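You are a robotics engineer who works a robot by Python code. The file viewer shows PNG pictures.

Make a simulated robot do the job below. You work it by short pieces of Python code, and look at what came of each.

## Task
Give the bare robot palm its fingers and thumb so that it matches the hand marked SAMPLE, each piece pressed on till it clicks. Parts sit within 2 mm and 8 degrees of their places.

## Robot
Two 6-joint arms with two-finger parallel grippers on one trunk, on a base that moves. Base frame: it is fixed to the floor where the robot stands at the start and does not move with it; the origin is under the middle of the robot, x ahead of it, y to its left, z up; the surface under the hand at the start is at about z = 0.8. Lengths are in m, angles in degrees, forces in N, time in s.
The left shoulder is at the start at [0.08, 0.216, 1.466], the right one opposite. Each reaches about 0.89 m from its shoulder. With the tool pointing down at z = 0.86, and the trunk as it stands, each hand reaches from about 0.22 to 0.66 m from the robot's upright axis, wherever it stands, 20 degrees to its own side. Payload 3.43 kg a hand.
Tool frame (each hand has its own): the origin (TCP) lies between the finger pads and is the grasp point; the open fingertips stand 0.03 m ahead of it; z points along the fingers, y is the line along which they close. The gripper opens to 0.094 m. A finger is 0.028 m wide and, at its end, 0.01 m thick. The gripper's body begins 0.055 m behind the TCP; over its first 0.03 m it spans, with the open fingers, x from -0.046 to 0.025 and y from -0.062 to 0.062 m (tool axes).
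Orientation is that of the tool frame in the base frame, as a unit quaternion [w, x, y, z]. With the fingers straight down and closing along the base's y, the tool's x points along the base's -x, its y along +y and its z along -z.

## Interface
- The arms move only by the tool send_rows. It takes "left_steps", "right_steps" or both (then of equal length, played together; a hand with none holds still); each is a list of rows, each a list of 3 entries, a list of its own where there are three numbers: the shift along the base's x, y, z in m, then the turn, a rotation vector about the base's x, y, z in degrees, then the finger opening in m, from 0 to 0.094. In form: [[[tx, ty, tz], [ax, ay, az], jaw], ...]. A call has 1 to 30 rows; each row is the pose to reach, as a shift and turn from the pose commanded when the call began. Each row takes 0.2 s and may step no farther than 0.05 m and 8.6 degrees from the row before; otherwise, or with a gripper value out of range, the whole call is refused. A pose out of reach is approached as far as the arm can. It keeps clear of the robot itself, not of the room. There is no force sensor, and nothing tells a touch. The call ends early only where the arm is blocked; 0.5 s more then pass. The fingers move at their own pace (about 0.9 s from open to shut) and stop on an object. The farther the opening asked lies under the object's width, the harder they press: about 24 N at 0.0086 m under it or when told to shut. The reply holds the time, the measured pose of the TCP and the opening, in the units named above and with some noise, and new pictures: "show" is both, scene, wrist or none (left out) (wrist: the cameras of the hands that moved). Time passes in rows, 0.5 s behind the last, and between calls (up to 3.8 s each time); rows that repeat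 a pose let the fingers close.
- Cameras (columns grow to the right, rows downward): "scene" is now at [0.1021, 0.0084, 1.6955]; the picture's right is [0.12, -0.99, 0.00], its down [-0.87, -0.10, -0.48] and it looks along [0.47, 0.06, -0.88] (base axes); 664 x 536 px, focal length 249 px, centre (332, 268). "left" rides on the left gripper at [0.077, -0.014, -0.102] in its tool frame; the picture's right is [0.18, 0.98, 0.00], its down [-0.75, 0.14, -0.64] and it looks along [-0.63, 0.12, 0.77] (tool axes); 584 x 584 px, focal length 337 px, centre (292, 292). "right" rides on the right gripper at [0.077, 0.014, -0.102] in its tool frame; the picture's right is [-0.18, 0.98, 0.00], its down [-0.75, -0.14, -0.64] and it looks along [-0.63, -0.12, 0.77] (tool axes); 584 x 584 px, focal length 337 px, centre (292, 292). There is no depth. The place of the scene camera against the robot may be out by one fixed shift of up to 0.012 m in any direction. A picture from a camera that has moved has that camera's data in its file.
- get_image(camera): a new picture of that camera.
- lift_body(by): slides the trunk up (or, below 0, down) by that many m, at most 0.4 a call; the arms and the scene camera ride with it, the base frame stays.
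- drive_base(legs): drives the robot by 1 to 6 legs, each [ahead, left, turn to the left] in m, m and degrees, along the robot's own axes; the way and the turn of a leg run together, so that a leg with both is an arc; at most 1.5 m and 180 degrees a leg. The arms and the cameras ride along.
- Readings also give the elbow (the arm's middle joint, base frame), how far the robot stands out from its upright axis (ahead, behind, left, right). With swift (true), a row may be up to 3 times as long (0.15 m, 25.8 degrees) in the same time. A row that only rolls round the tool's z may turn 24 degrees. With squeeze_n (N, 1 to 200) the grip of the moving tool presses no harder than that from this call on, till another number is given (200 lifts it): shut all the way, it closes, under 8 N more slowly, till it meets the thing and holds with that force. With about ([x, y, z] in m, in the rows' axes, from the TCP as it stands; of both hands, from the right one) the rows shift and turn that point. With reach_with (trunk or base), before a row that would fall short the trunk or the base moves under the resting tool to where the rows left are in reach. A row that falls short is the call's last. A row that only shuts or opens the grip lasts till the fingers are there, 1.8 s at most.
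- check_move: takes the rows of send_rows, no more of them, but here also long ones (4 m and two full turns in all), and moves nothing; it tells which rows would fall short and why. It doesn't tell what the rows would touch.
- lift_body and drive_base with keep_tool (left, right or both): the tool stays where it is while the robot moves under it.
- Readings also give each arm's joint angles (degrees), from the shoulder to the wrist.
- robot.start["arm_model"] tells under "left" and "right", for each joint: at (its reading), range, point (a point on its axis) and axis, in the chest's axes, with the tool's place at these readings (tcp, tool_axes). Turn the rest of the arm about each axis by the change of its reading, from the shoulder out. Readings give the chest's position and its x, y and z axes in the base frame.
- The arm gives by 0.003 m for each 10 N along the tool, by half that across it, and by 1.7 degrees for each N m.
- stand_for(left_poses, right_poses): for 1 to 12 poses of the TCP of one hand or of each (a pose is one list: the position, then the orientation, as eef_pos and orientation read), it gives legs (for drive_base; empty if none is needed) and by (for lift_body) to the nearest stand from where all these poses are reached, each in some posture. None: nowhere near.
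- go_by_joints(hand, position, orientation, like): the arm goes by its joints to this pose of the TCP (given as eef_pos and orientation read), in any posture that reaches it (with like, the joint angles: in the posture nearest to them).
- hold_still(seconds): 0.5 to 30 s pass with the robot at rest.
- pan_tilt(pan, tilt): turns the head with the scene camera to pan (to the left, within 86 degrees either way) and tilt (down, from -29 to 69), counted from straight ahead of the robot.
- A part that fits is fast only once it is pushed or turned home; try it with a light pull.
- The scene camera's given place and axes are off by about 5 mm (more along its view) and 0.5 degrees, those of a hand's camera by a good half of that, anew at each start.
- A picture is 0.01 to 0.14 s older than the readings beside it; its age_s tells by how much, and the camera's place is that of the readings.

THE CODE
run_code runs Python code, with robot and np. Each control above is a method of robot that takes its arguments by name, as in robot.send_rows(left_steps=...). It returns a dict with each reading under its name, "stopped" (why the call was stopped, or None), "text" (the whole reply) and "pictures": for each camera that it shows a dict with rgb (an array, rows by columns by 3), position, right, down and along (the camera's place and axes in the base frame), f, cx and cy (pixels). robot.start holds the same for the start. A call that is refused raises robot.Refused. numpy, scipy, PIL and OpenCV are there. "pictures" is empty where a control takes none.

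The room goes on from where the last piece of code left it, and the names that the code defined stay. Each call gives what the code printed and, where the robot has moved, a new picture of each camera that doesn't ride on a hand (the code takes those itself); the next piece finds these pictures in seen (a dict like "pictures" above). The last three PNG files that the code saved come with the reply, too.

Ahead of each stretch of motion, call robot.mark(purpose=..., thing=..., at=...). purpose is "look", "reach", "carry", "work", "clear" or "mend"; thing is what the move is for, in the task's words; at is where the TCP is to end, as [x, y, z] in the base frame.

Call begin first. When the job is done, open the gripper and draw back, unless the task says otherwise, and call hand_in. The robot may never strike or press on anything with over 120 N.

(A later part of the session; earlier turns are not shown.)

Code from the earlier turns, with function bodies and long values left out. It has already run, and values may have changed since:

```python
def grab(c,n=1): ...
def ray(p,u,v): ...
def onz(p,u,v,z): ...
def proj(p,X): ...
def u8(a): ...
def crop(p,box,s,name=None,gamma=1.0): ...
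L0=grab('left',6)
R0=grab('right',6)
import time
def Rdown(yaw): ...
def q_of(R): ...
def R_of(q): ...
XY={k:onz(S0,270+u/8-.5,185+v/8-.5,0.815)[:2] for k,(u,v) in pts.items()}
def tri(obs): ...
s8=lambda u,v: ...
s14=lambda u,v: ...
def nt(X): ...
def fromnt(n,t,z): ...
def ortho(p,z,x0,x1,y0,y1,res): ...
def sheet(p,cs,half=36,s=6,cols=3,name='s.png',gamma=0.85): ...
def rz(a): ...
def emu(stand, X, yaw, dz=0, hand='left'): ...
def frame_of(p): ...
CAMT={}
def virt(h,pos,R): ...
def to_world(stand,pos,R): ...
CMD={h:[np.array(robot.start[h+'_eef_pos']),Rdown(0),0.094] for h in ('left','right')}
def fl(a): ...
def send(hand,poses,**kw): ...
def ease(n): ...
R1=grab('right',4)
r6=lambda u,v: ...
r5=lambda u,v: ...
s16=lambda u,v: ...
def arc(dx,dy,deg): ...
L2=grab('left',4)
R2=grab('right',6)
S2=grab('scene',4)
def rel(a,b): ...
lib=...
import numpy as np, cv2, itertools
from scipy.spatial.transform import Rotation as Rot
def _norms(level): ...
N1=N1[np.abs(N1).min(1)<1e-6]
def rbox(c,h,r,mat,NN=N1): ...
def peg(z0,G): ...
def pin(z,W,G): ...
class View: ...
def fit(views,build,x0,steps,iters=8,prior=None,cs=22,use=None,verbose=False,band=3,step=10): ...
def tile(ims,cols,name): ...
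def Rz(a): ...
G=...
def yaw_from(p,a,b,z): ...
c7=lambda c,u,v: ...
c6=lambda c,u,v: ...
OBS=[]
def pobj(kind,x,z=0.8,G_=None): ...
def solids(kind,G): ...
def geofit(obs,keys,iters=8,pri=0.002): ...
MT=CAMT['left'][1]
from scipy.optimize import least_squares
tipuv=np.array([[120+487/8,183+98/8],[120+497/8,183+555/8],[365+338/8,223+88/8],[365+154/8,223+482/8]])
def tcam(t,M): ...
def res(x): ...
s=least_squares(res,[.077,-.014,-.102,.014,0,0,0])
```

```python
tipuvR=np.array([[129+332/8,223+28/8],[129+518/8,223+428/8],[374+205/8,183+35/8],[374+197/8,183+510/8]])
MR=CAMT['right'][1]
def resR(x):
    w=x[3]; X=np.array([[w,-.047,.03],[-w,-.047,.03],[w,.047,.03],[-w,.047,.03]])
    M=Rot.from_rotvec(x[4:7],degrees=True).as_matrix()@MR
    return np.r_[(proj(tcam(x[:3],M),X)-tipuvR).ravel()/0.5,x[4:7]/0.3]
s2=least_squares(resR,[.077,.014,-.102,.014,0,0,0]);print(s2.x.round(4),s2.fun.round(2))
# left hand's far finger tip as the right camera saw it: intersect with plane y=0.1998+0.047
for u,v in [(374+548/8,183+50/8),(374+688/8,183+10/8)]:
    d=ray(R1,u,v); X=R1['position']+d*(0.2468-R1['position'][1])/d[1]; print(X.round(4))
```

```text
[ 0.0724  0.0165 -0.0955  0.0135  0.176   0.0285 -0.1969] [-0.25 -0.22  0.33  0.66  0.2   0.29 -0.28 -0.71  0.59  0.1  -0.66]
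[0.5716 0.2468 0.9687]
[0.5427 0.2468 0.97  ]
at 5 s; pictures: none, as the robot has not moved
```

```python
G.update(HK=.022,HL=.042,HM=.0303,HT=.030,ph=.0099,pl=.010,pb=.0115,pf=.007,pc=.0012,hl=.0115,z0=.0105,r=.0024,po=0.)
for k in 'KLM': G.update({'D_'+k:.022,'W_'+k:.020,'Dl_'+k:.0206,'Wl_'+k:.0189})
G.update(padx_L=.0126,padx_M=.0126,padw_L=.0143,padw_M=.0143)
MOUNT=dict(t=np.array([0.0793,-0.0152,-0.1012]),M=Rot.from_matrix(MT).as_matrix())
def lcam(pos,R,rgb=None):
    F=R.as_matrix()@MOUNT['M']
    return dict(position=np.asarray(pos)+R.apply(MOUNT['t']),right=F[:,0],down=F[:,1],along=F[:,2],f=336.7,cx=292.,cy=292.,rgb=rgb)
TZ=0.8; PSI=167.43
PC={o['nm']:o['x'].copy() for o in OBS}
for o in OBS: PC[o['nm']][:2]+= [-0.0025,0.0006] if o['p'] is L2 else [-0.0005,-0.001]
for nm,k in dict(G_K='G_a',R_K='R_a',B_L='B_b',G_M='G_b',R_M='R_c',O_M='O_b').items(): PC[nm]=np.r_[XY[k]-[0.008,0.003],np.nan]
SEAT={'G':fromnt(.503,-.0692,.9097),'R':fromnt(.503,-.0395,.919),'Y':fromnt(.503,-.0098,.9226),'B':fromnt(.503,.0199,.9141),'O':fromnt(.503,.062,.872)}
BUILT={c:[] for c in SEAT}
def topz(c): return SEAT[c][2]+sum(G['H'+k] for k in BUILT[c])
def boxpts(c,h,yaw,step=0.005):
    ax=[np.linspace(-a,a,max(2,int(np.ceil(2*a/step))+1)) for a in h]
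    g=np.stack(np.meshgrid(*ax,indexing='ij'),-1).reshape(-1,3); g=g[(np.abs(np.abs(g)-h)<1e-9).any(1)]
    return g@Rz(yaw).T+c
def obstacles(skip=()):
    O={}
    for nm,x in PC.items():
        if nm in skip: continue
        H=G['H'+nm[2]]+(0 if nm[2]=='T' else .01); ok=np.isfinite(x[2])
        O[nm]=boxpts(np.array([x[0],x[1],TZ+H/2]),np.array([.0126,.0105,H/2]) if ok else np.array([.02,.02,H/2]),x[2] if ok else 0)
    O['palm']=np.vstack([boxpts(fromnt(.503,-.025,.85),np.array([.019,.064,.052]),PSI),boxpts(fromnt(.503,.058,.845),np.array([.017,.022,.02]),PSI),boxpts(fromnt(.503,-.025,.804),np.array([.06,.066,.006]),PSI,.01)])
    for c in SEAT:
        z1=topz(c); z0=SEAT[c][2]-.02; s_=SEAT[c]
        O['col'+c]=boxpts(np.array([s_[0],s_[1],(z0+z1)/2]),np.array([.0126,.011,(z1-z0)/2]),PSI)
        if len(BUILT[c])<4: O['col'+c]=np.vstack([O['col'+c],boxpts(np.array([s_[0],s_[1],z1+.005]),np.array([.005,.0055,.005]),PSI)])
    O['sample']=boxpts(fromnt(.742,-.258,.925),np.array([.02,.085,.125]),PSI,.01)
    O['wall']=boxpts(fromnt(.975,.2,1.05),np.array([.001,.4,.27]),PSI,.01)
    return O
def gboxes(o,held=None):
    B={}
    for s_ in (1,-1):
        B['tip%d'%s_]=([0,s_*(o/2+.006),.022],[.0145,.006,.008]); B['fin%d'%s_]=([0,s_*(o/2+.011),-.02],[.016,.011,.035])
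    B['body']=([-.0105,0,-.07],[.0355,.062,.015]); B['back']=([0,0,-.17],[.052,.065,.085]); B['cam']=([.07,-.014,-.115],[.036,.035,.04])
    if held: B['held']=([0,0,GZ-TZ-G['H'+held]/2],[.0105,.0126,G['H'+held]/2])
    return B
GZ=0.837
def clear(poses,skip=(),held=None,top=3):
    O=obstacles(skip); out={}
    pp=[CMD['left']]+list(poses); dense=[]
    for a,b in zip(pp[:-1],pp[1:]):
        for s_ in (1/3,2/3,1): dense.append((a[0]+(np.array(b[0])-a[0])*s_,Rot.from_rotvec((b[1]*a[1].inv()).as_rotvec()*s_)*a[1],a[2]+(b[2]-a[2])*s_))
    for i,(p,R,o) in enumerate(dense):
        M=R.as_matrix()
        for nm,Pn in O.items():
            if np.linalg.norm(Pn.mean(0)-p)>0.3 and nm!='wall': continue
            Q=(Pn-p)@M
            for bn,(c,h) in gboxes(max(o,.022) if not held else .023,held).items():
                d=np.linalg.norm(np.maximum(np.abs(Q-c)-h,0),axis=1).min()
                if d<out.get(nm,(9,))[0]: out[nm]=(round(float(d),4),bn,i//3)
    return sorted(out.items(),key=lambda kv:kv[1][0])[:top]
YAW=-39.8
CMD['left']=[np.array([0.7036,-0.0584,0.9997]),Rdown(YAW),0.094]
def path(p1,yaw1,jaw1,c0=(0,0,0.04),c1=(0,0,0.04),vmax=0.04,wmax=21,turn=(0.0,0.9),jawspan=(0.1,0.7),p0=None,yaw0=None,nmin=3):
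    p0=CMD['left'][0] if p0 is None else np.array(p0); yaw0=YAW if yaw0 is None else yaw0; j0=CMD['left'][2]; p1=np.array(p1,float)
    s=np.linspace(0,1,401); a,b=p0+c0,p1+c1
    C=((1-s)**3)[:,None]*p0+(3*s*(1-s)**2)[:,None]*a+(3*s*s*(1-s))[:,None]*b+(s**3)[:,None]*p1
    sm=lambda u,sp:(lambda w:0.6*w*w*(3-2*w)+0.4*w)(np.clip((u-sp[0])/(sp[1]-sp[0]),0,1))
    Y=yaw0+(yaw1-yaw0)*sm(s,turn); J=j0+(jaw1-j0)*sm(s,jawspan)
    dl=np.sqrt((np.linalg.norm(np.diff(C,axis=0),axis=1)/vmax)**2+(np.diff(Y)/wmax)**2); Lc=np.r_[0,np.cumsum(dl)]
    n=max(nmin,int(np.ceil(Lc[-1]*1.27)))
    ss=np.interp(ease(n)*Lc[-1],Lc,s)
    return [(np.array([np.interp(u,s,C[:,k]) for k in range(3)]),Rdown(np.interp(u,s,Y)),float(np.interp(u,s,J))) for u in ss]
def rows_of(poses,hand='left'):
    p0,R0_,_=CMD[hand]
    return [[fl(np.asarray(p)-p0),fl((R*R0_.inv()).as_rotvec(degrees=True)),float(j)] for p,R,j in poses]
def chk(poses): return robot.check_move(left_steps=rows_of(poses))['text']
RD=[]
def rep(r):
    e=np.array(r['left_eef_pos'])-CMD['left'][0]; a=(R_of(r['left_orientation'])*CMD['left'][1].inv()).as_rotvec(degrees=True)
    RD.append((CMD['left'][0].copy(),YAW,e,a,r))
    extra=[l for l in r['text'].split('\n') if not l.startswith(('time','left_','right_','trunk','robot x','stands','chest','head','left joints allow','right joints allow'))]
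    print('t %.1f cmd'%r['time'],CMD['left'][0].round(4),'yaw %.1f'%YAW,'err mm',(e*1e3).round(1),'deg',a.round(2),'open',r['left_opening'],'j',r['left_joint angles'],'trunk',r['trunk travel left (down, up)'][1],r['stopped'] or '',extra or '')
def go(poses,yaw=None,**kw):
    global YAW
    r=send('left',poses,**kw)
    if yaw is not None: YAW=yaw
    rep(r); return r
x=PC['B_K']; yw=x[2]-90; tgt=[x[0],x[1],GZ+0.04]
ps=path(tgt,yw,0.05,c0=(-.02,-.012,-.02),c1=(0,0,.04)); print(len(ps),clear(ps),chk(ps))
robot.mark(purpose='reach',thing='the blue knuckle piece',at=[x[0],x[1],GZ])
r=go(ps,yw)
def look():
    p=grab('left',2); q=lcam(CMD['left'][0],CMD['left'][1],p['rgb']); q['given']=p['position']; q['givenF']=frame_of(p); q['cmd']=(CMD['left'][0].copy(),YAW); return q
A1=look(); print(A1['given']-A1['position'])
crop(A1,(0,0,584,400),2,'l.png',0.85)
```

```text
6 [('B_K', (0.0195, 'tip-1', 5)), ('R_T', (0.0424, 'tip1', 5)), ('G_L', (0.0448, 'fin1', 5))] every row is in reach
t 7.1 cmd [ 0.6202 -0.1086  0.877 ] yaw -67.9 err mm [1.6 2.  0. ] deg [ 0.19 -0.13 -0.04] open 0.05 j [-13.7, 17.2, 0.0, 70.7, -0.2, -87.8, -14.4] trunk 0.043  
[ 0.00207134  0.00089027 -0.0006    ]
at 7 s; pictures: scene, l.png
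```

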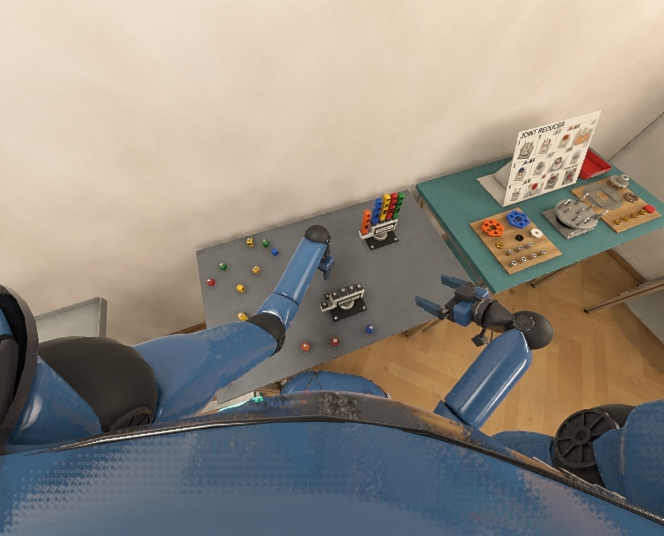

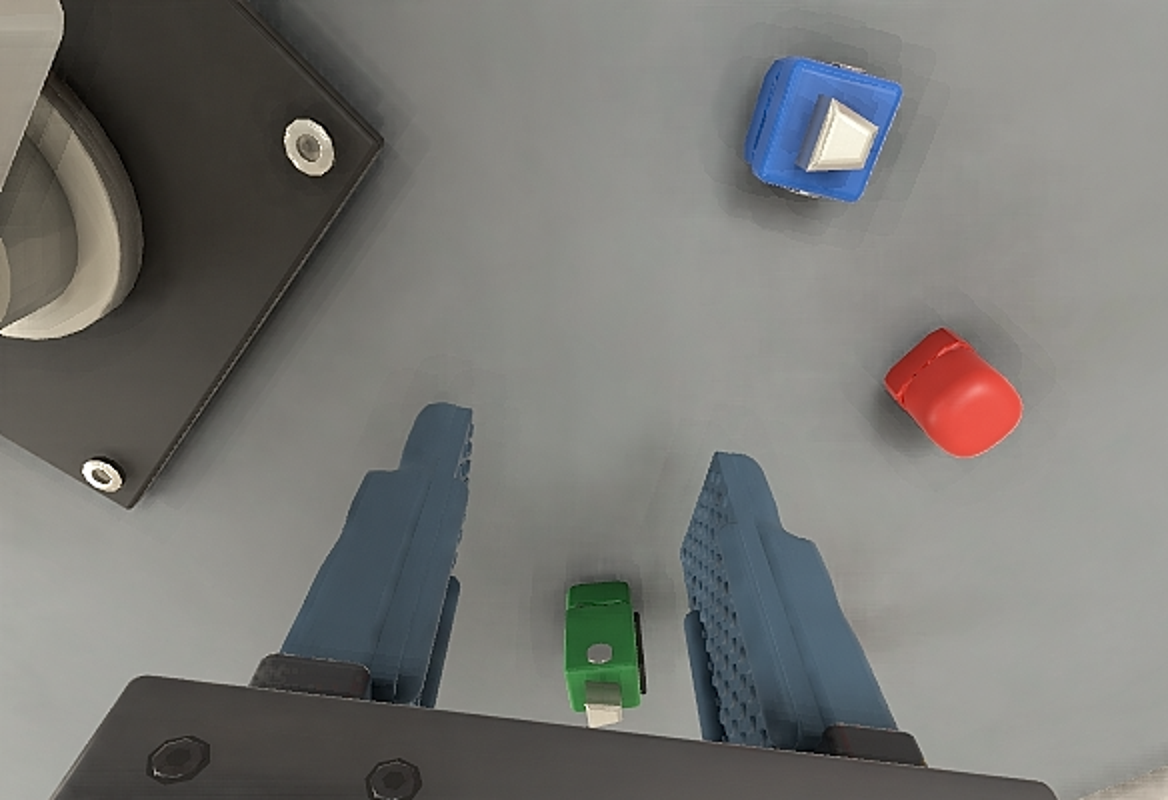

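```python
def finmask(p,o,pad=0.0015):
    """pixels free of the left gripper (in the left camera)"""
    c=tcam(MOUNT['t'],MOUNT['M']); m=np.ones((584,584),np.uint8)
    for s_ in (1,-1):
        for (y0,y1,z0,z1,w) in ((o/2+.0012,o/2+.012,0.0,.0305,.0142),(o/2+.0012,o/2+.021,-.05,.016,.015),(o/2-.0005,o/2+.01,-.05,.0105,.015)):
            X=np.array([[a*(w+pad),s_*b,z] for a in (1,-1) for b in (y0-pad*.3,y1+pad) for z in (z0,z1+pad)])
            cv2.fillConvexPoly(m,cv2.convexHull(np.round(proj(c,X)-.5).astype(np.int32)),0)
    cv2.fillConvexPoly(m,np.array([[0,328],[584,394],[584,584],[0,584]]),0)
    return m>0
def boxof(p,X,H,m=7):
    Q=np.array([[X[0]+a,X[1]+b,X[2]+z] for a in (-.0155,.0155) for b in (-.0155,.0155) for z in (0,H)]); uv=proj(p,Q)
    return (*(uv.min(0)-m),*(uv.max(0)+m))
def fitpiece(p,nm,x0,o=0.05,z=None,iters=12):
    z=TZ if z is None else z; k=nm[2]; H=G['H'+k]+(0 if k=='T' else .01)
    v=View(p,boxof(p,[x0[0],x0[1],z],H),mask=finmask(p,o)); S=solids(k,G)
    x,sd,c=fit([v],lambda x,i:[(S,np.array([x[0],x[1],z]),Rz(x[2]))],x0,[1.5e-4,1.5e-4,.7],iters=iters)
    return x,c,v
X=onz(A1,421,68,0.832); x,c,v=fitpiece(A1,'B_K',[X[0],X[1],22]); print('B_K',x,c); ims=[v.outline([pobj('K',x)],4)]; xB=x
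for nm in ('R_T','G_L'):
    x,c,v=fitpiece(A1,nm,PC[nm]); print(nm,x,PC[nm],c); ims.append(v.outline([pobj(nm[2],x)],4))
tile(ims,3,'l.png')
R3=grab('right',3);S3=grab('scene',3)
tile([np.array(crop(p,(300,0,584,170),4,None,.85)) for p in (R2,R3)],1,'r.png')
tile([np.array(crop(p,(190,180,420,410),3,None,.85)) for p in (S2,S3)],2,'s.png')
```

```text
B_K [ 0.6251148  -0.02959024 21.89430729] 0.7308542
R_T [ 0.69660266 -0.05175476 -4.53774064] [ 0.69580565 -0.05186402 -4.66128901] 0.29893988
G_L [ 0.66676348 -0.1695536  40.34182192] [ 0.66582706 -0.16939914 39.72991408] 0.34448424
at 7 s; pictures: l.png, r.png, s.png
```

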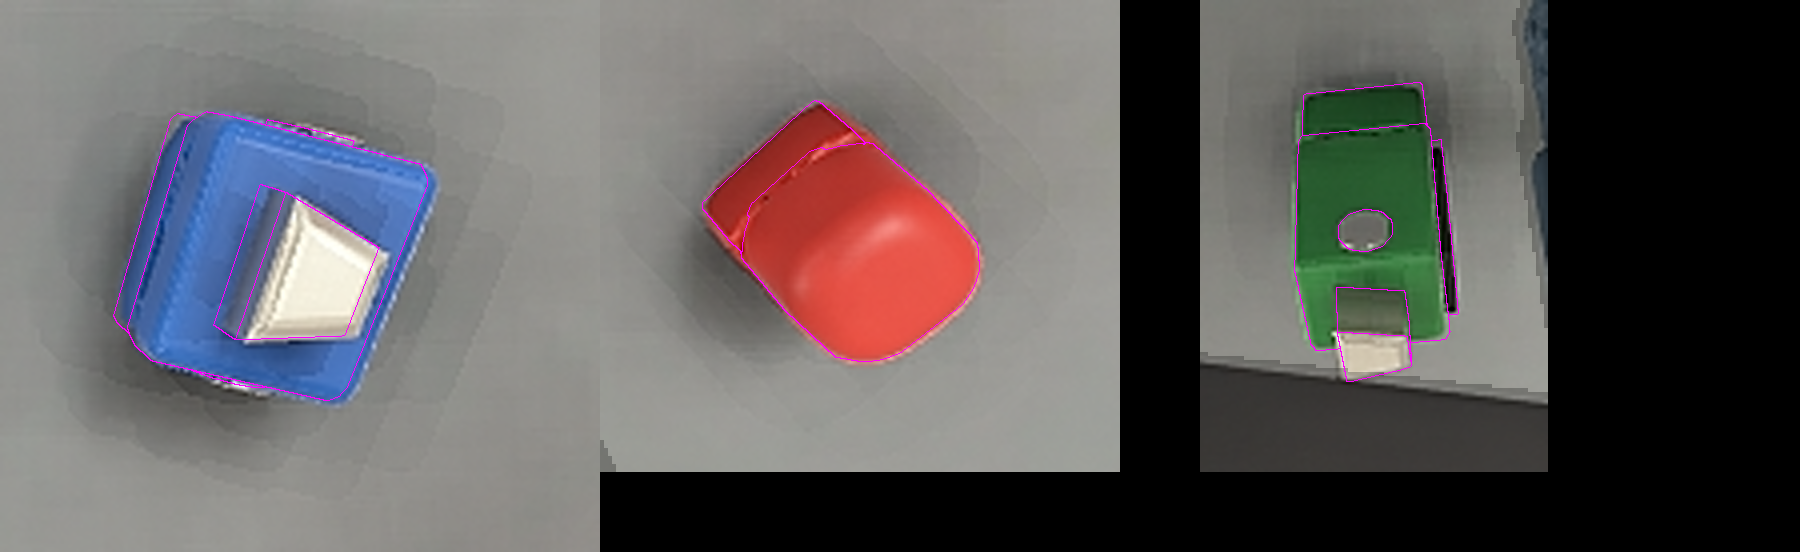

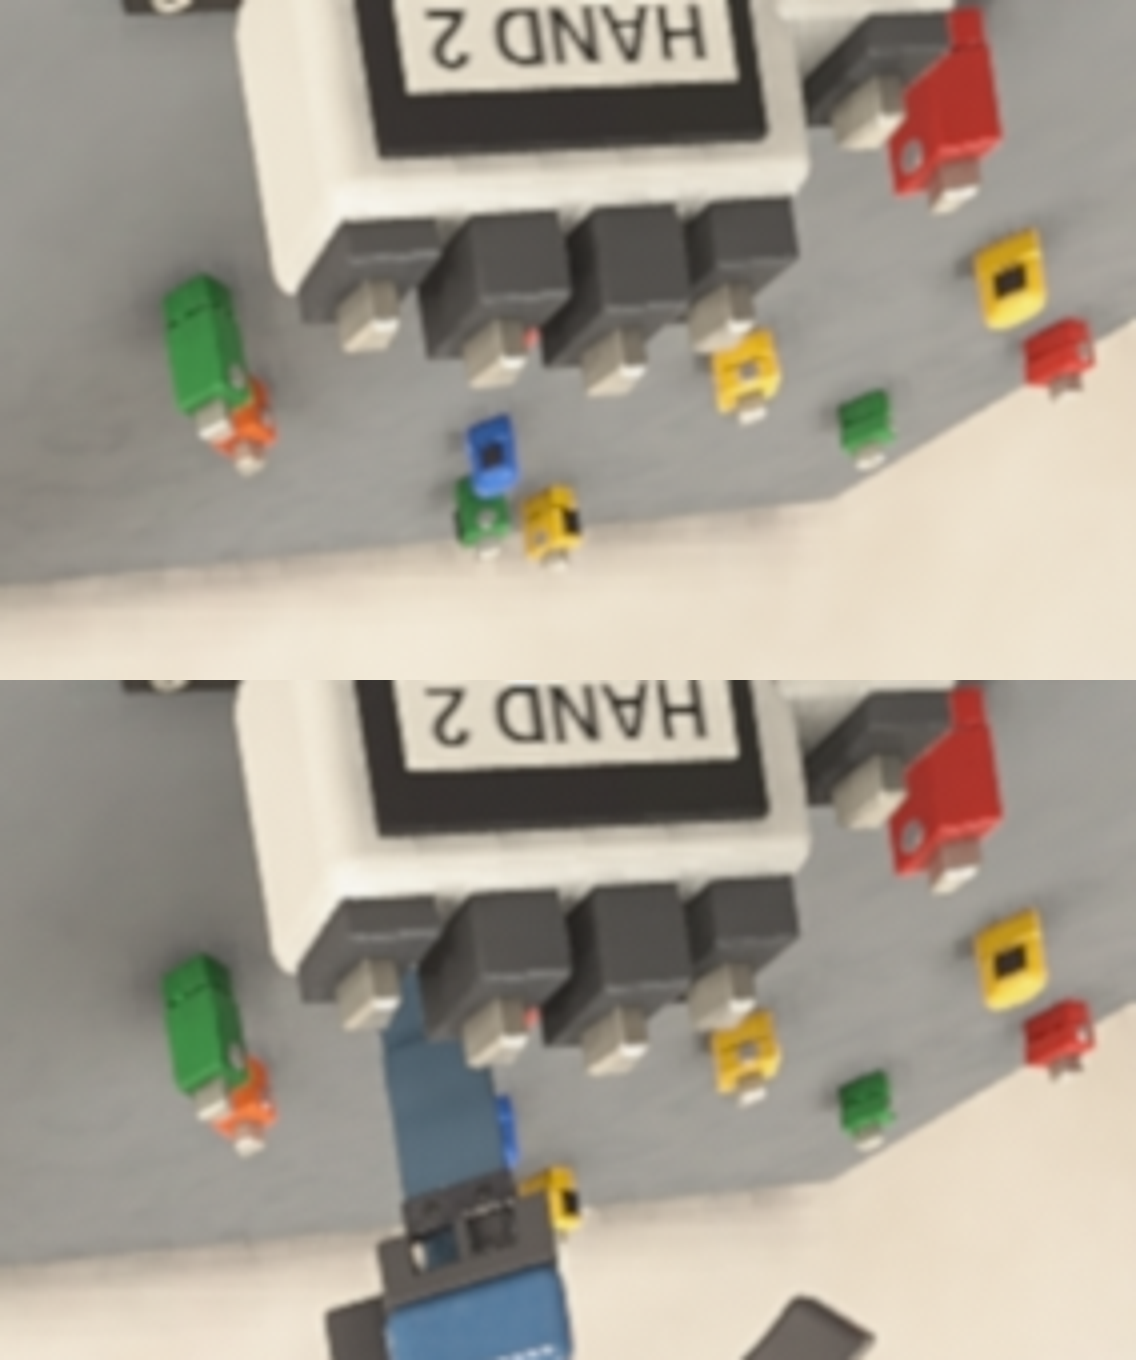

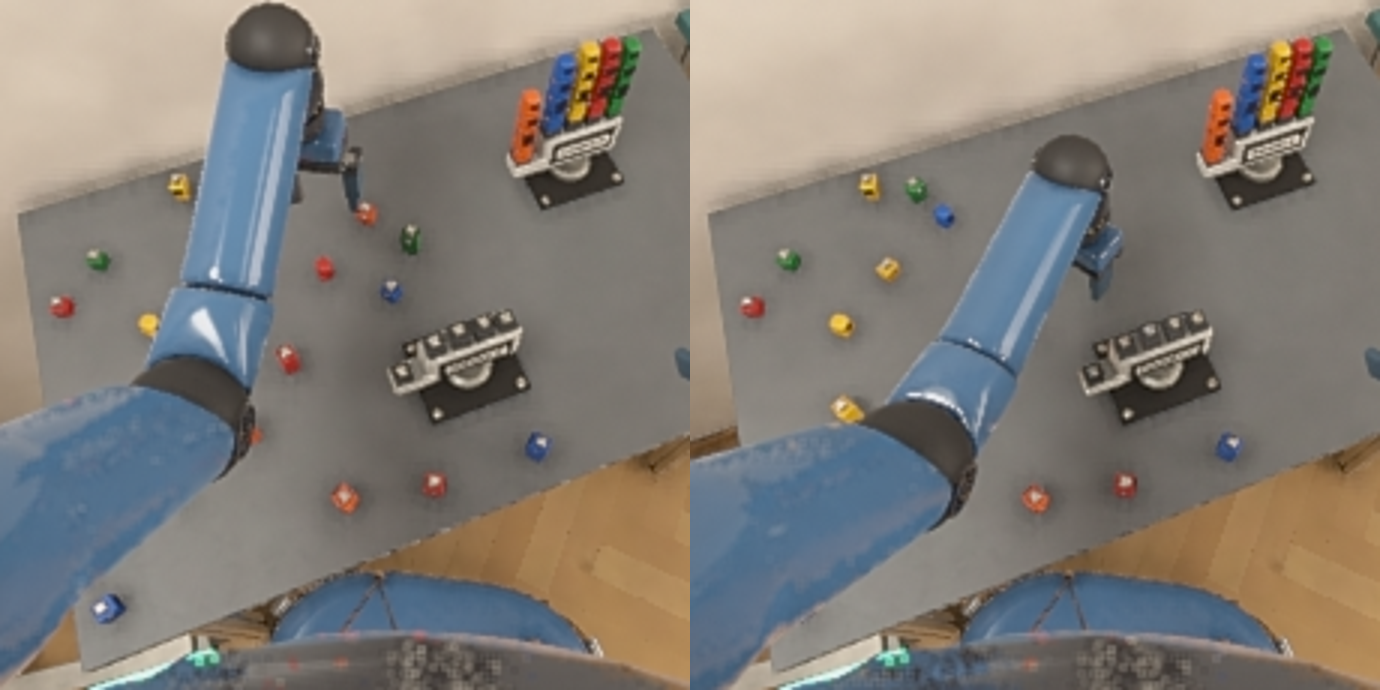

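```python
import copy
def blurred(v,b):
    w=copy.copy(v); w.sig=float(np.hypot(v.sig,b)); w.img=cv2.GaussianBlur(v.img,(0,0),b)
    w.mask=cv2.erode(v.mask.astype(np.uint8),np.ones((int(b*1.5)*2+1,)*2,np.uint8))>0; return w
def fit2(views,build,x0,steps,coarse=(2.5,1.2),**kw):
    x=np.array(x0,float); kw2=dict(kw); kw2.pop('iters',None)
    for b in coarse:
        x,_,_=fit([blurred(v,b) for v in views],build,x,np.array(steps)*b*1.3,iters=4,cs=30,band=int(3+b*1.5),step=24,**kw2)
    return fit(views,build,x,steps,**kw)
def fitpiece(p,nm,x0,o=0.05,z=None,iters=10,coarse=(2.5,1.2)):
    z=TZ if z is None else z; k=nm[2]; H=G['H'+k]+(0 if k=='T' else .01)
    v=View(p,boxof(p,[x0[0],x0[1],z],H,9),mask=finmask(p,o)); S=solids(k,G)
    x,sd,c=fit2([v],lambda x,i:[(S,np.array([x[0],x[1],z]),Rz(x[2]))],x0,[1.5e-4,1.5e-4,.7],coarse=coarse,iters=iters)
    return x,c,v
t0=time.time();x,c,v=fitpiece(A1,'B_K',xB); print('B_K',x,c,time.time()-t0); xB=x
v.colours([pobj('K',x)])
tile([v.outline([pobj('K',x)],5),cv2.resize(u8(v.render([pobj('K',x)])),None,fx=5,fy=5,interpolation=cv2.INTER_CUBIC)],2,'l.png')
for z in (0.797,0.8,0.803,0.806): 
    x,c,v=fitpiece(A1,'B_K',xB,z=z);print(z,x,c)
```

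```text
B_K [ 0.62613635 -0.02926436 21.49436952] 0.6428506 6.05074667930603
0.797 [ 0.62709533 -0.02904139 21.39279676] 0.6590133
0.8 [ 0.62613208 -0.0292689  21.39871808] 0.6453433
0.803 [ 0.62523457 -0.02950378 21.52549727] 0.6568213
0.806 [ 0.62440119 -0.02991448 21.03478985] 0.68900627
at 7 s; pictures: l.png
```

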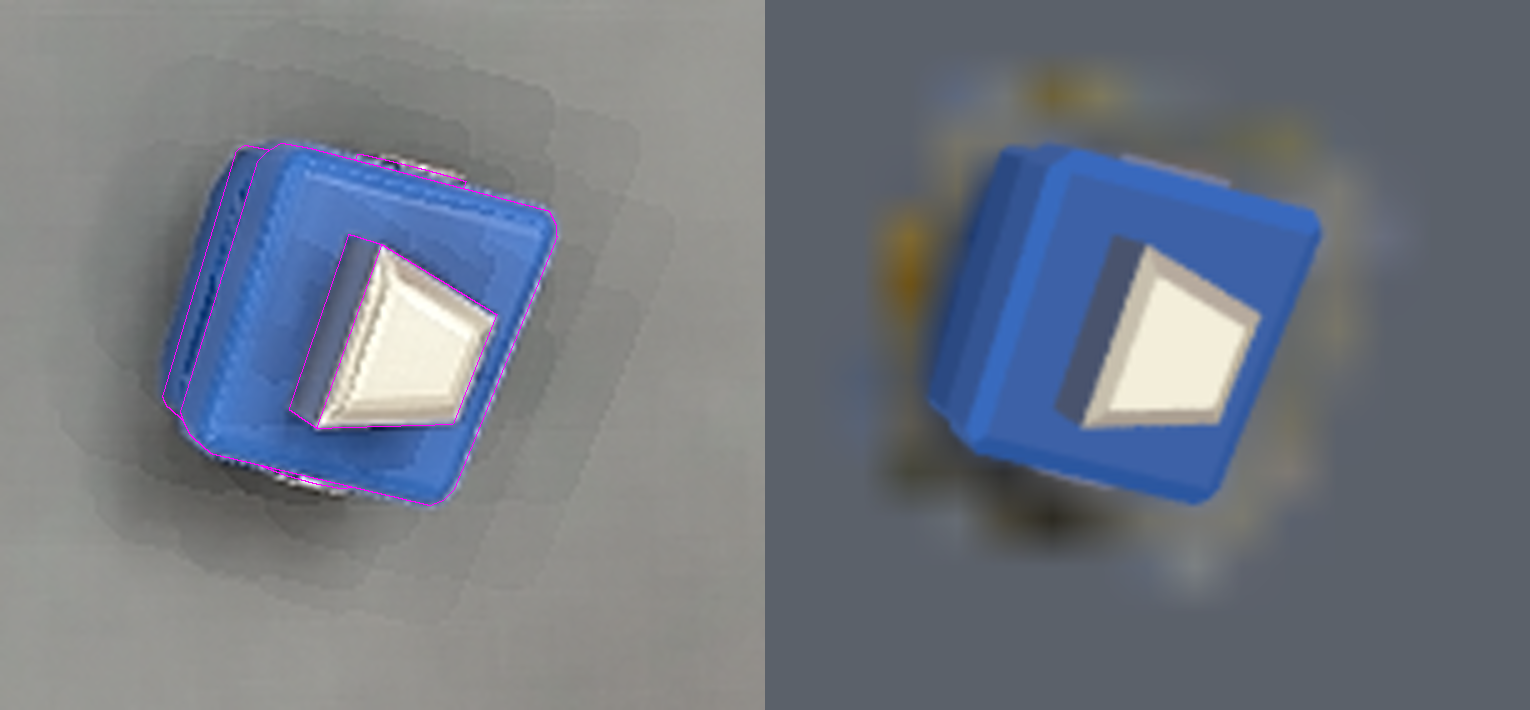

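```python
lib=lib.replace("C=np.linalg.solve(Aw.T@A+0.02*np.eye(A.shape[1]),Aw.T@y)","C=np.linalg.solve(Aw.T@A+np.diag(np.r_[np.full(F.shape[2],.02),np.full(B.shape[2],.15)]),Aw.T@y)")
_sv=solids; exec(lib); _solids=solids; solids=_sv
G['rl']=0.002
PC['B_K']=xB.copy()
x=xB; yw=x[2]-90
ps=path([x[0],x[1],GZ+0.033],yw,0.05,c0=(0,0.01,0.005),c1=(0,-0.015,.008),vmax=0.03); print(len(ps),clear(ps),chk(ps))
robot.mark(purpose='reach',thing='the blue knuckle piece',at=[x[0],x[1],GZ])
r=go(ps,yw)
A2=look()
x,c,v=fitpiece(A2,'B_K',xB); print(x,c, 'in tool',CMD['left'][1].inv().apply(np.r_[x[:2],TZ]-CMD['left'][0]))
tile([np.array(crop(A2,(150,100,430,380),2,None,0.85)),v.outline([pobj('K',x)],5)],2,'l.png')
```

```text
4 [('B_K', (0.0138, 'tip1', 3)), ('R_T', (0.0226, 'tip1', 3)), ('palm', (0.0456, 'tip-1', 1))] every row is in reach
t 8.3 cmd [ 0.6261 -0.0293  0.87  ] yaw -68.5 err mm [ 0.6  0.3 -0.2] deg [-0.13 -0.19  0.11] open 0.0501 j [-6.3, 7.5, 0.0, 82.6, -0.1, -90.0, -22.3] trunk 0.043  
[ 0.62572531 -0.03042842 21.01687551] 0.5486992 in tool [-0.00093249 -0.00080897  0.07      ]
at 8 s; pictures: scene, l.png
```

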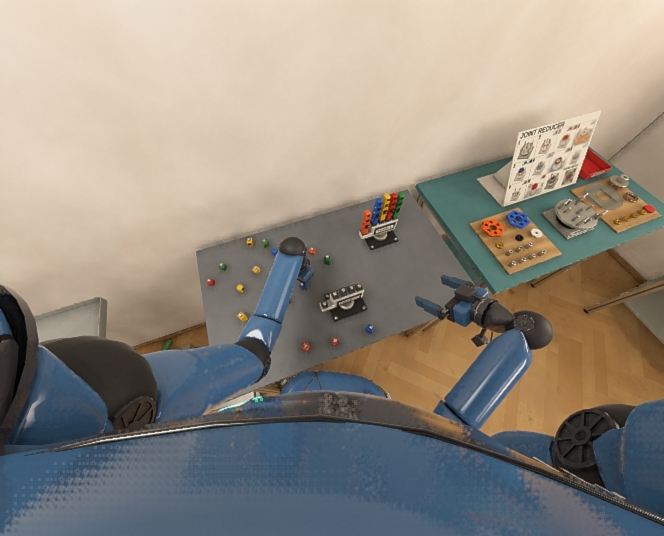

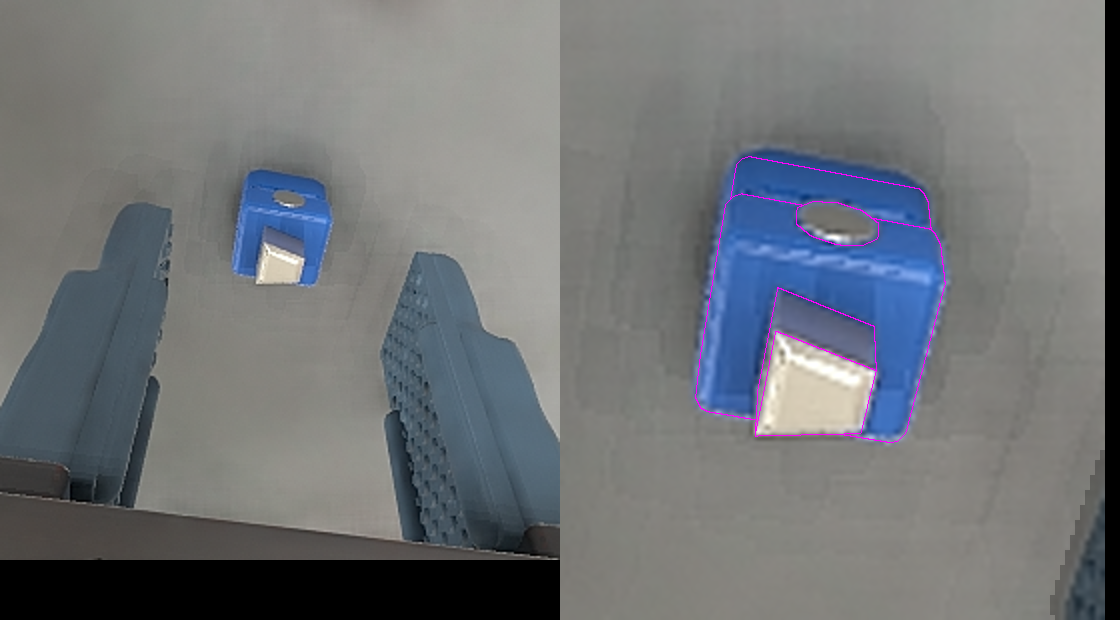

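```python
PC['B_K']=x.copy()
def descend_close(nm,x,side_yaw,jaw=0.05):
    k=nm[2]; off=0.0 if k=='K' else 0.0008
    c=np.array([x[0]+off*np.cos(np.radians(x[2])),x[1]+off*np.sin(np.radians(x[2])),GZ])
    ps=path(c,side_yaw,jaw,c0=(0,0,-.005),c1=(0,0,.015),vmax=0.018,turn=(0,.6))
    ps.append((c,Rdown(side_yaw),0.0))
    return go(ps,side_yaw)
r=descend_close('B_K',x,x[2]-90)
A3=look()
xg,c,v=fitpiece(A3,'B_K',x,o=r['left_opening']); print(xg,c, 'in tool',CMD['left'][1].inv().apply(np.r_[xg[:2],TZ]-CMD['left'][0]))
tile([np.array(crop(A3,(190,140,390,340),3,None,0.85)),v.outline([pobj('K',xg)],5)],2,'l.png')
```

```text
t 10.4 cmd [ 0.6257 -0.0304  0.837 ] yaw -69.0 err mm [ 1.6  0.2 -0.3] deg [ 0.12 -0.22  0.01] open 0.0212 j [-6.5, 8.6, 0.0, 75.2, -0.1, -83.8, -22.5] trunk 0.043  
[ 0.62600446 -0.03112863 20.50719371] 0.64512706 in tool [-7.53748004e-04  9.45102956e-06  3.70000000e-02]
at 10 s; pictures: scene, l.png
```

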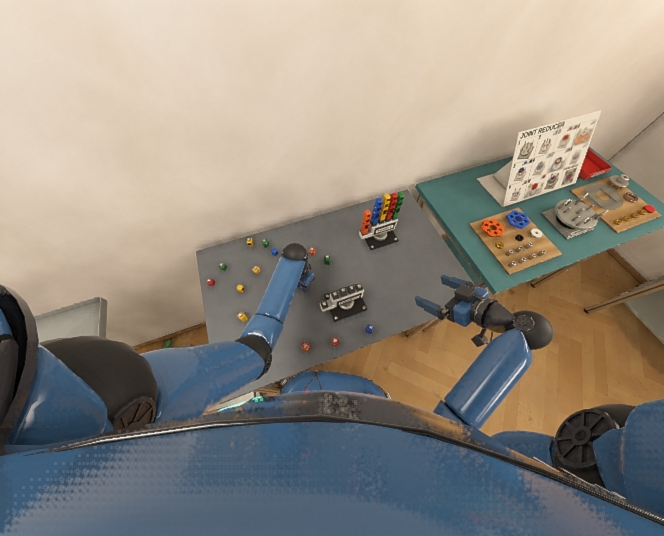

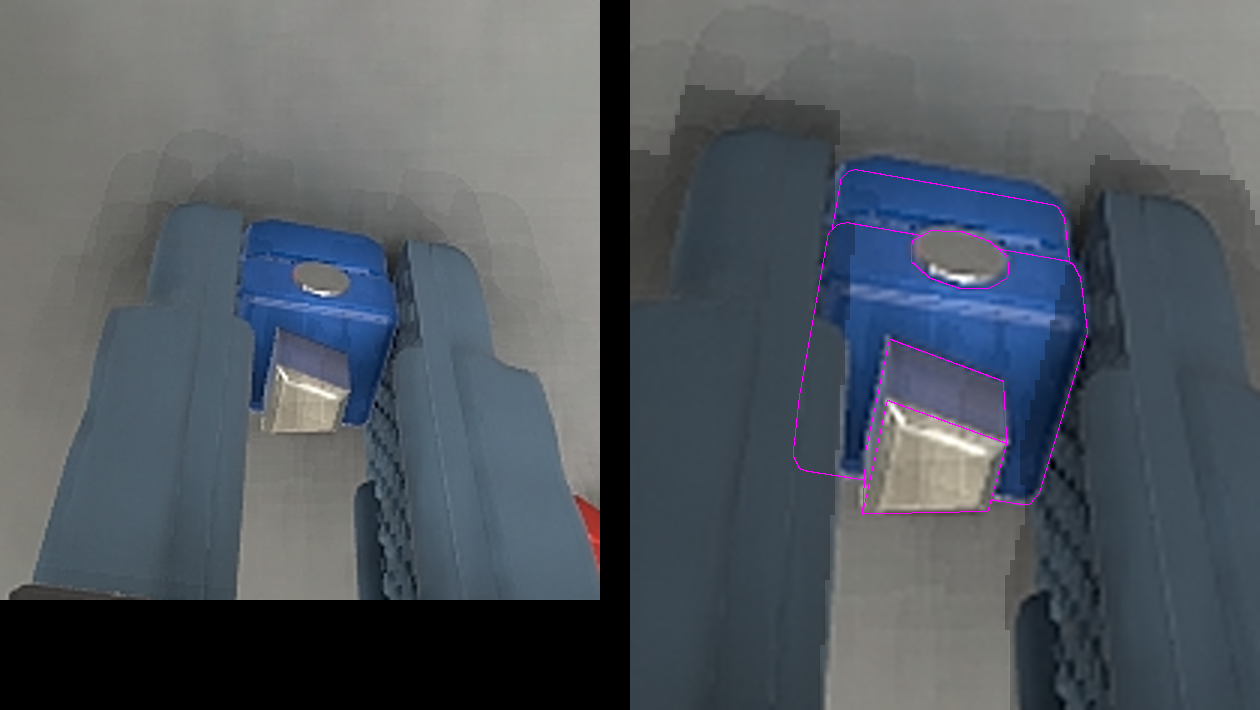

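```python
NP=np.array([[np.cos(a),np.sin(a),0] for a in np.arange(8)*np.pi/4]); NP[np.abs(NP)<1e-9]=0
def prism(D,W,r,z0,z1,mat):
    d=np.abs(NP[:,:2])@(np.array([D,W])/2-r)+r
    return dict(n=np.vstack([NP,[[0,0,1],[0,0,-1]]]),d=np.r_[d,z1,-z0],mat=mat,c=np.array([0,0,(z0+z1)/2]),rad=np.linalg.norm([D/2,W/2,(z1-z0)/2]))
def solids(kind,G):
    g=dict(G)
    for k,v in G.items():
        if k.endswith('_'+kind): g[k[:-2]]=v
    S=_solids(kind,g)
    if kind!='S': S[0]=prism(g['Dl'],g['Wl'],g['rl'],0,g['hl'],'body')
    return S
for k in 'KLM':
    for q in ('D','W','Dl','Wl'): G[q]=G.pop(q+'_'+k)
def mkobs(p,nm,x,o=0.05,z=0.8):
    k=nm[2]; H=G['H'+k]+(0 if k=='T' else .01)
    return dict(p=p,nm=nm,kind=k,x=np.array(x,float),z=z,v=View(p,boxof(p,[x[0],x[1],z],H,8),mask=finmask(p,o)))
for o in OBS: o['v']=View(o['p'],o['v'].box)
OB2=[mkobs(A1,'B_K',xB),mkobs(A2,'B_K',x),mkobs(A3,'B_K',xg,0.0212),mkobs(A1,'G_L',[0.66676,-0.16955,40.3])]
G.update(HK=.023,Wl=.0195,Dl=.021,HM=.031)
allo=OB2+[o for o in OBS if o['kind']!='T']
geofit(allo,['pb','pf','pl','ph','pc','pz','pr','pp','HK','HL','HM','hl','z0','r','rl','D','W','Dl','Wl','pad0','pad1','padx_L','padx_M'],iters=12)
tile([o['v'].outline([pobj(o['kind'],o['x'])],4) for o in OB2],4,'l.png')
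print([o['x'].round(4) for o in OB2])
```

```text
cost 0.55591995 {'pb': (np.float64(11.35), np.float64(0.03)), 'pf': (np.float64(6.68), np.float64(0.03)), 'pl': (np.float64(10.16), np.float64(0.02)), 'ph': (np.float64(9.96), np.float64(0.03)), 'pc': (np.float64(1.28), np.float64(0.01)), 'pz': (np.float64(6.68), np.float64(0.05)), 'pr': (np.float64(3.8), np.float64(0.03)), 'pp': (np.float64(0.68), np.float64(0.03)), 'HK': (np.float64(22.9), np.float64(0.04)), 'HL': (np.float64(41.38), np.float64(0.03)), 'HM': (np.float64(30.32), np.float64(0.06)), 'hl': (np.float64(10.93), np.float64(0.08)), 'z0': (np.float64(11.45), np.float64(0.07)), 'r': (np.float64(2.51), np.float64(0.02)), 'rl': (np.float64(0.62), np.float64(0.08)), 'D': (np.float64(22.04), np.float64(0.02)), 'W': (np.float64(20.03), np.float64(0.02)), 'Dl': (np.float64(19.93), np.float64(0.05)), 'Wl': (np.float64(18.64), np.float64(0.04)), 'pad0': (np.float64(13.02), np.float64(0.12)), 'pad1': (np.float64(3.75), np.float64(0.05)), 'padx_L': (np.float64(12.59), np.float64(0.03)), 'padx_M': (np.float64(12.56), np.float64(0.06))}
[array([ 0.6259, -0.0293, 21.4033]), array([ 0.6255, -0.03  , 21.1242]), array([ 0.6256, -0.0304, 20.6803]), array([ 0.6671, -0.17  , 40.6464])]
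at 10 s; pictures: none, as the robot has not moved
```

View /workdir/runs/start0/l.png

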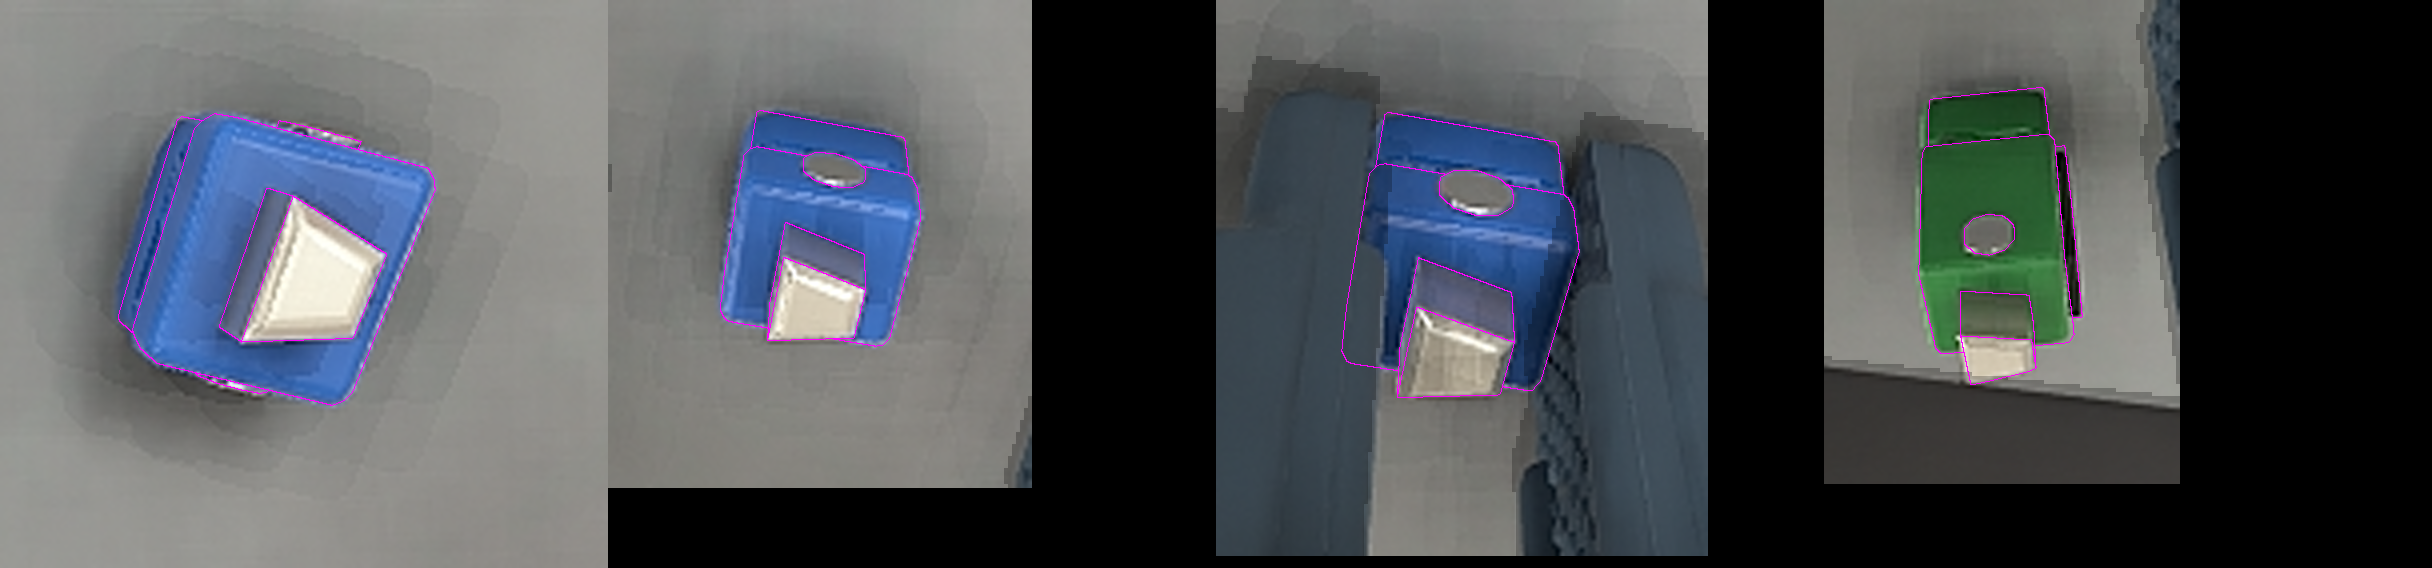

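```python
Gsave=dict(G)
def prism(D,W,r,z0,z1,mat,ch=0):
    d=np.abs(NP[:,:2])@(np.array([D,W])/2-r)+r
    return dict(n=np.vstack([NP,[[0,0,1],[0,0,-1]]]),d=np.r_[d,z1,-z0],mat=mat,c=np.array([0,0,(z0+z1)/2]),rad=np.linalg.norm([D/2,W/2,(z1-z0)/2]))
G.update(Dl=.0212,Wl=.0196,rl=.003,HK=.0232,HL=.042,HM=.031)
for o in allo:
    if o['kind']=='L': o['x'][:2]-=(o['x'][:2]-o['p']['position'][:2])*0.0006/0.26
geofit(allo,['HK','HL','HM','hl','z0','rl','Dl','Wl'],iters=12)
tile([o['v'].outline([pobj(o['kind'],o['x'])],4) for o in [OB2[0],OB2[2],OB2[3],OBS[7],OBS[5],OBS[8]]],3,'l.png')
```

```text
cost 0.5542778 {'HK': (np.float64(22.71), np.float64(0.03)), 'HL': (np.float64(41.27), np.float64(0.03)), 'HM': (np.float64(30.33), np.float64(0.05)), 'hl': (np.float64(9.31), np.float64(0.1)), 'z0': (np.float64(11.75), np.float64(0.09)), 'rl': (np.float64(1.58), np.float64(0.08)), 'Dl': (np.float64(20.3), np.float64(0.05)), 'Wl': (np.float64(18.95), np.float64(0.04))}
at 10 s; pictures: l.png
```

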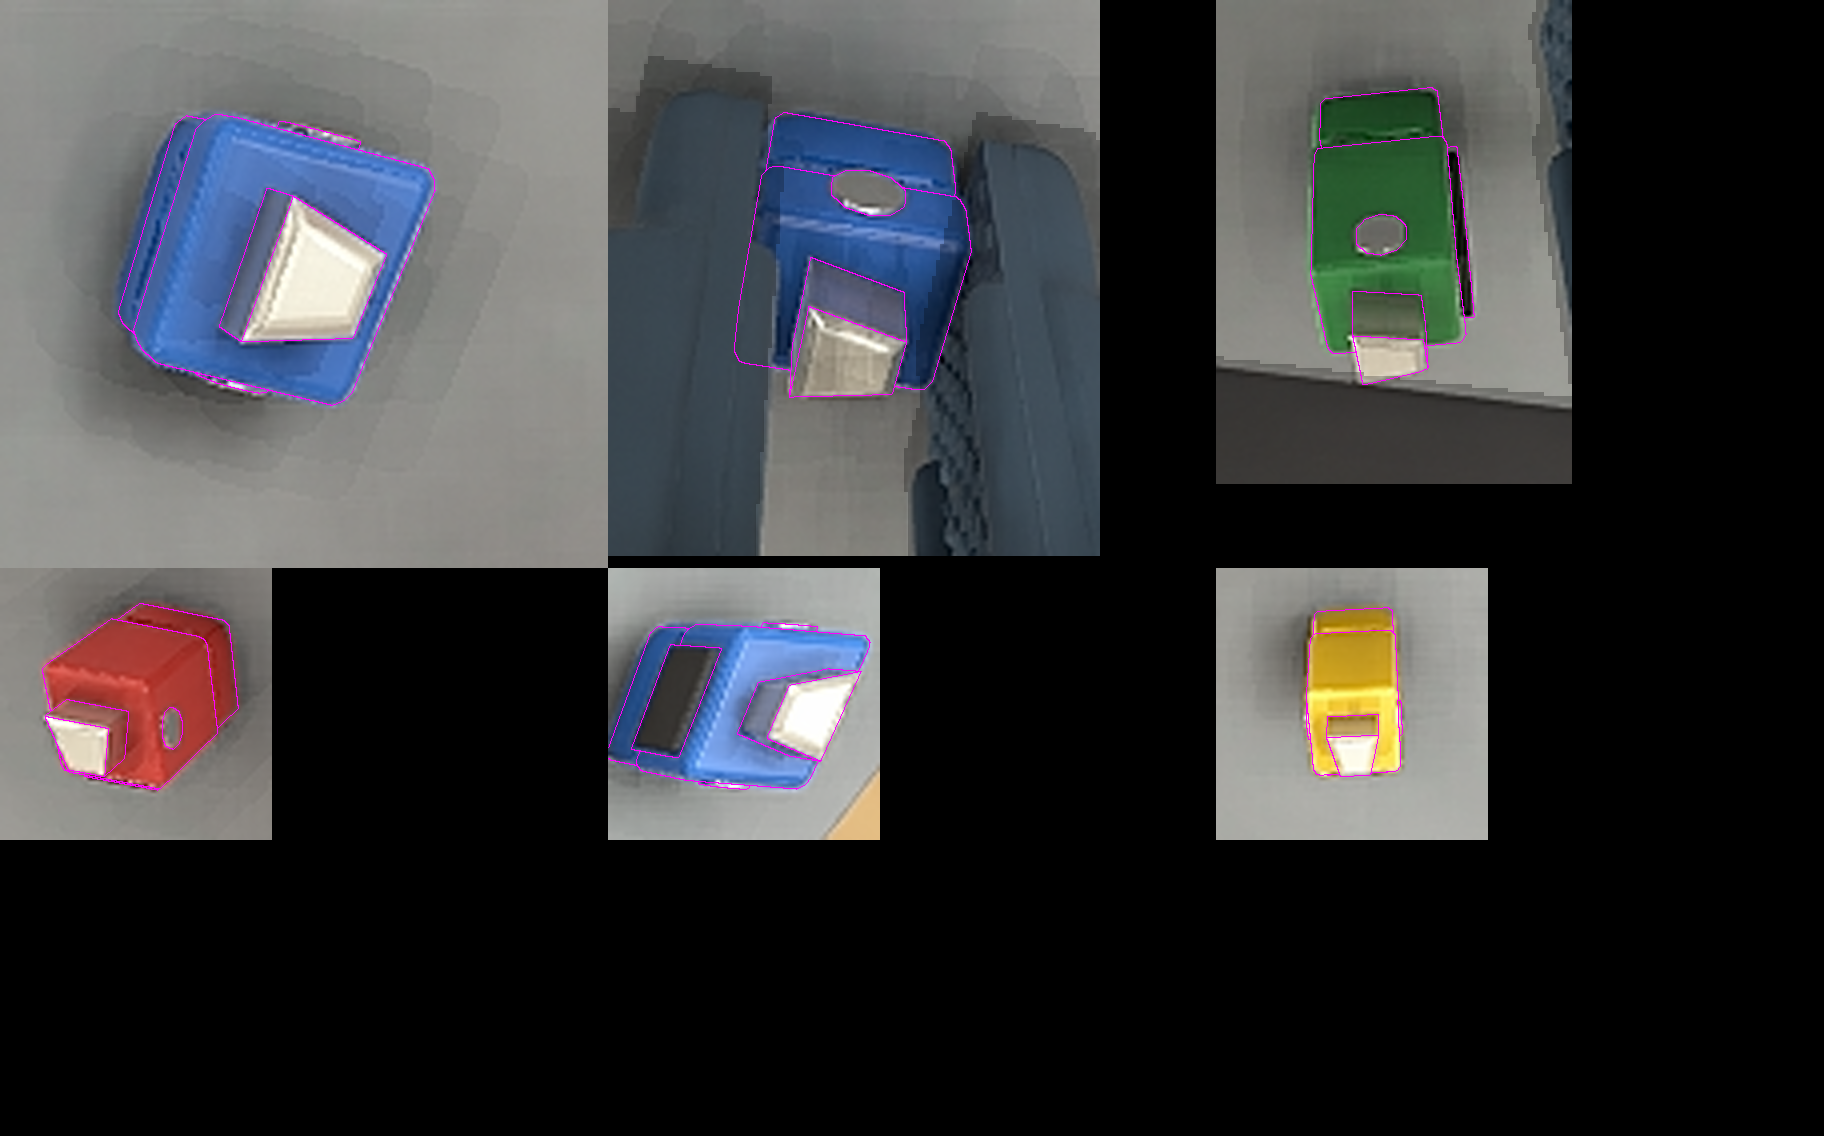

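```python
COLS='GRYBO'
def shifted(p,d): q=dict(p); q['position']=p['position']+d; return q
# palm body as an occluder/background
def palm_solids():
    return [rbox([0,0,-0.03],[0.0175,0.0625,0.03],0.004,'palm',N1),rbox([0,-0.078,-0.0445],[0.016,0.024,0.009],0.003,'palm',N1)]
SS=solids('S',G)
def seatbox(p,cols=COLS,m=6):
    uv=np.vstack([np.array(boxof(p,SEAT[c]-[0,0,.008],.02,m)).reshape(2,2) for c in cols]); return (*uv.min(0),*uv.max(0))
def seat_solids(g,h): return [prism(g['sD'],g['sW'],g['sr'],-h,0,'seat'),peg(0,g)]
SH=dict(G=.008,R=.017,Y=.021,B=.012,O=.008)
vs=[View(R0,seatbox(R0,'GRYB'),sig=.9),View(R1,seatbox(R1),sig=.9),View(R3,seatbox(R3),sig=.9)]
# x: n,t(of Y),yaw,zG,zR,zY,zB,zO,tO,nO,pitch,sD,sW, shifts for views 1,2
def seats_of(x):
    a=Rz(x[2]); c0=fromnt(x[0],x[1],0); out={}
    for i,c in enumerate('GRYB'): out[c]=c0+a@[0,(2-i)*x[10],x[3+i]]
    out['O']=c0+a@[x[9],-x[8],x[7]]; return out
def bld(x,i):
    g=dict(G,sD=x[11],sW=x[12]); sh=np.zeros(3) if i==0 else x[10+3*i:13+3*i]
    return [(seat_solids(g,SH[c]),s_+sh,Rz(x[2])) for c,s_ in seats_of(x).items() if not(i==0 and c=='O')]
x0=np.r_[.503,-.0098,PSI,[SEAT[c][2] for c in COLS],.072,0,.030,.024,.022,np.zeros(6)]
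t0=time.time()
xs,sd,c=fit2(vs,bld,x0,np.r_[2e-4,2e-4,.3,[2e-4]*7,1e-4,[2e-4]*8],coarse=(2.,),iters=8,prior=np.r_[.01,.01,5,[.01]*7,.001,.003,.003,[.002]*6],step=7,band=2)
print(time.time()-t0,c);print(xs.round(4));print((sd*1e3).round(2))
tile([v.outline(bld(xs,i),5) for i,v in enumerate(vs)],2,'r.png')
```

```text
Traceback (most recent call last):
  File "code29", line 23, in <module>
    xs,sd,c=fit2(vs,bld,x0,np.r_[2e-4,2e-4,.3,[2e-4]*7,1e-4,[2e-4]*8],coarse=(2.,),iters=8,prior=np.r_[.01,.01,5,[.01]*7,.001,.003,.003,[.002]*6],step=7,band=2)
            ~~~~^^^^^^^^^^^^^^^^^^^^^^^^^^^^^^^^^^^^^^^^^^^^^^^^^^^^^^^^^^^^^^^^^^^^^^^^^^^^^^^^^^^^^^^^^^^^^^^^^^^^^^^^^^^^^^^^^^^^^^^^^^^^^^^^^^^^^^^^^^^^^^^^
  File "code24", line 9, in fit2
    x,_,_=fit([blurred(v,b) for v in views],build,x,np.array(steps)*b*1.3,iters=4,cs=30,band=int(3+b*1.5),step=24,**kw2)
          ~~~^^^^^^^^^^^^^^^^^^^^^^^^^^^^^^^^^^^^^^^^^^^^^^^^^^^^^^^^^^^^^^^^^^^^^^^^^^^^^^^^^^^^^^^^^^^^^^^^^^^^^^^^^^^
TypeError: fit() got multiple values for keyword argument 'step'
at 10 s; pictures: none, as the robot has not moved
```

```python
def fit2(views,build,x0,steps,coarse=(2.5,1.2),**kw):
    x=np.array(x0,float); kw2={k:v for k,v in kw.items() if k in('prior','use')}
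    for b in coarse:
        x,_,_=fit([blurred(v,b) for v in views],build,x,np.array(steps)*b*1.3,iters=4,cs=30,band=int(3+b*1.5),step=16,**kw2)
    return fit(views,build,x,steps,**kw)
def seats_of(x):
    a=Rz(x[2]); c0=fromnt(x[0],x[1],0); out={}
    for i,c in enumerate('GRYB'): out[c]=c0+a@[0,(2-i)*x[10],x[3+i]]
    out['O']=c0+a@[x[9],-x[8],x[7]]; return out
t0=time.time()
xs,sd,c=fit2(vs,bld,x0,np.r_[2e-4,2e-4,.3,[2e-4]*7,1e-4,[2e-4]*8],coarse=(1.5,),iters=9,prior=np.r_[.01,.01,5,[.01]*7,.001,.003,.003,[.002]*6],step=7,band=2)
print(time.time()-t0,c);print(xs.round(4));print((sd*1e3).round(2))
tile([v.outline(bld(xs,i),4) for i,v in enumerate(vs)],2,'r.png')
```

```text
91.56693267822266 0.42256394
[ 4.989000e-01 -1.050000e-02  1.673923e+02  9.147000e-01  9.239000e-01
  9.279000e-01  9.190000e-01  8.675000e-01  8.730000e-02 -1.120000e-02
  2.900000e-02  2.340000e-02  2.150000e-02 -3.000000e-04 -3.800000e-03
 -1.200000e-03 -4.600000e-03 -1.300000e-03 -2.000000e-03]
[3.000e-02 2.000e-02 2.811e+01 5.000e-02 5.000e-02 5.000e-02 6.000e-02
 1.300e-01 1.700e-01 1.300e-01 1.000e-02 3.000e-02 3.000e-02 7.000e-02
 7.000e-02 8.000e-02 9.000e-02 5.000e-02 7.000e-02]
at 10 s; pictures: r.png
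```

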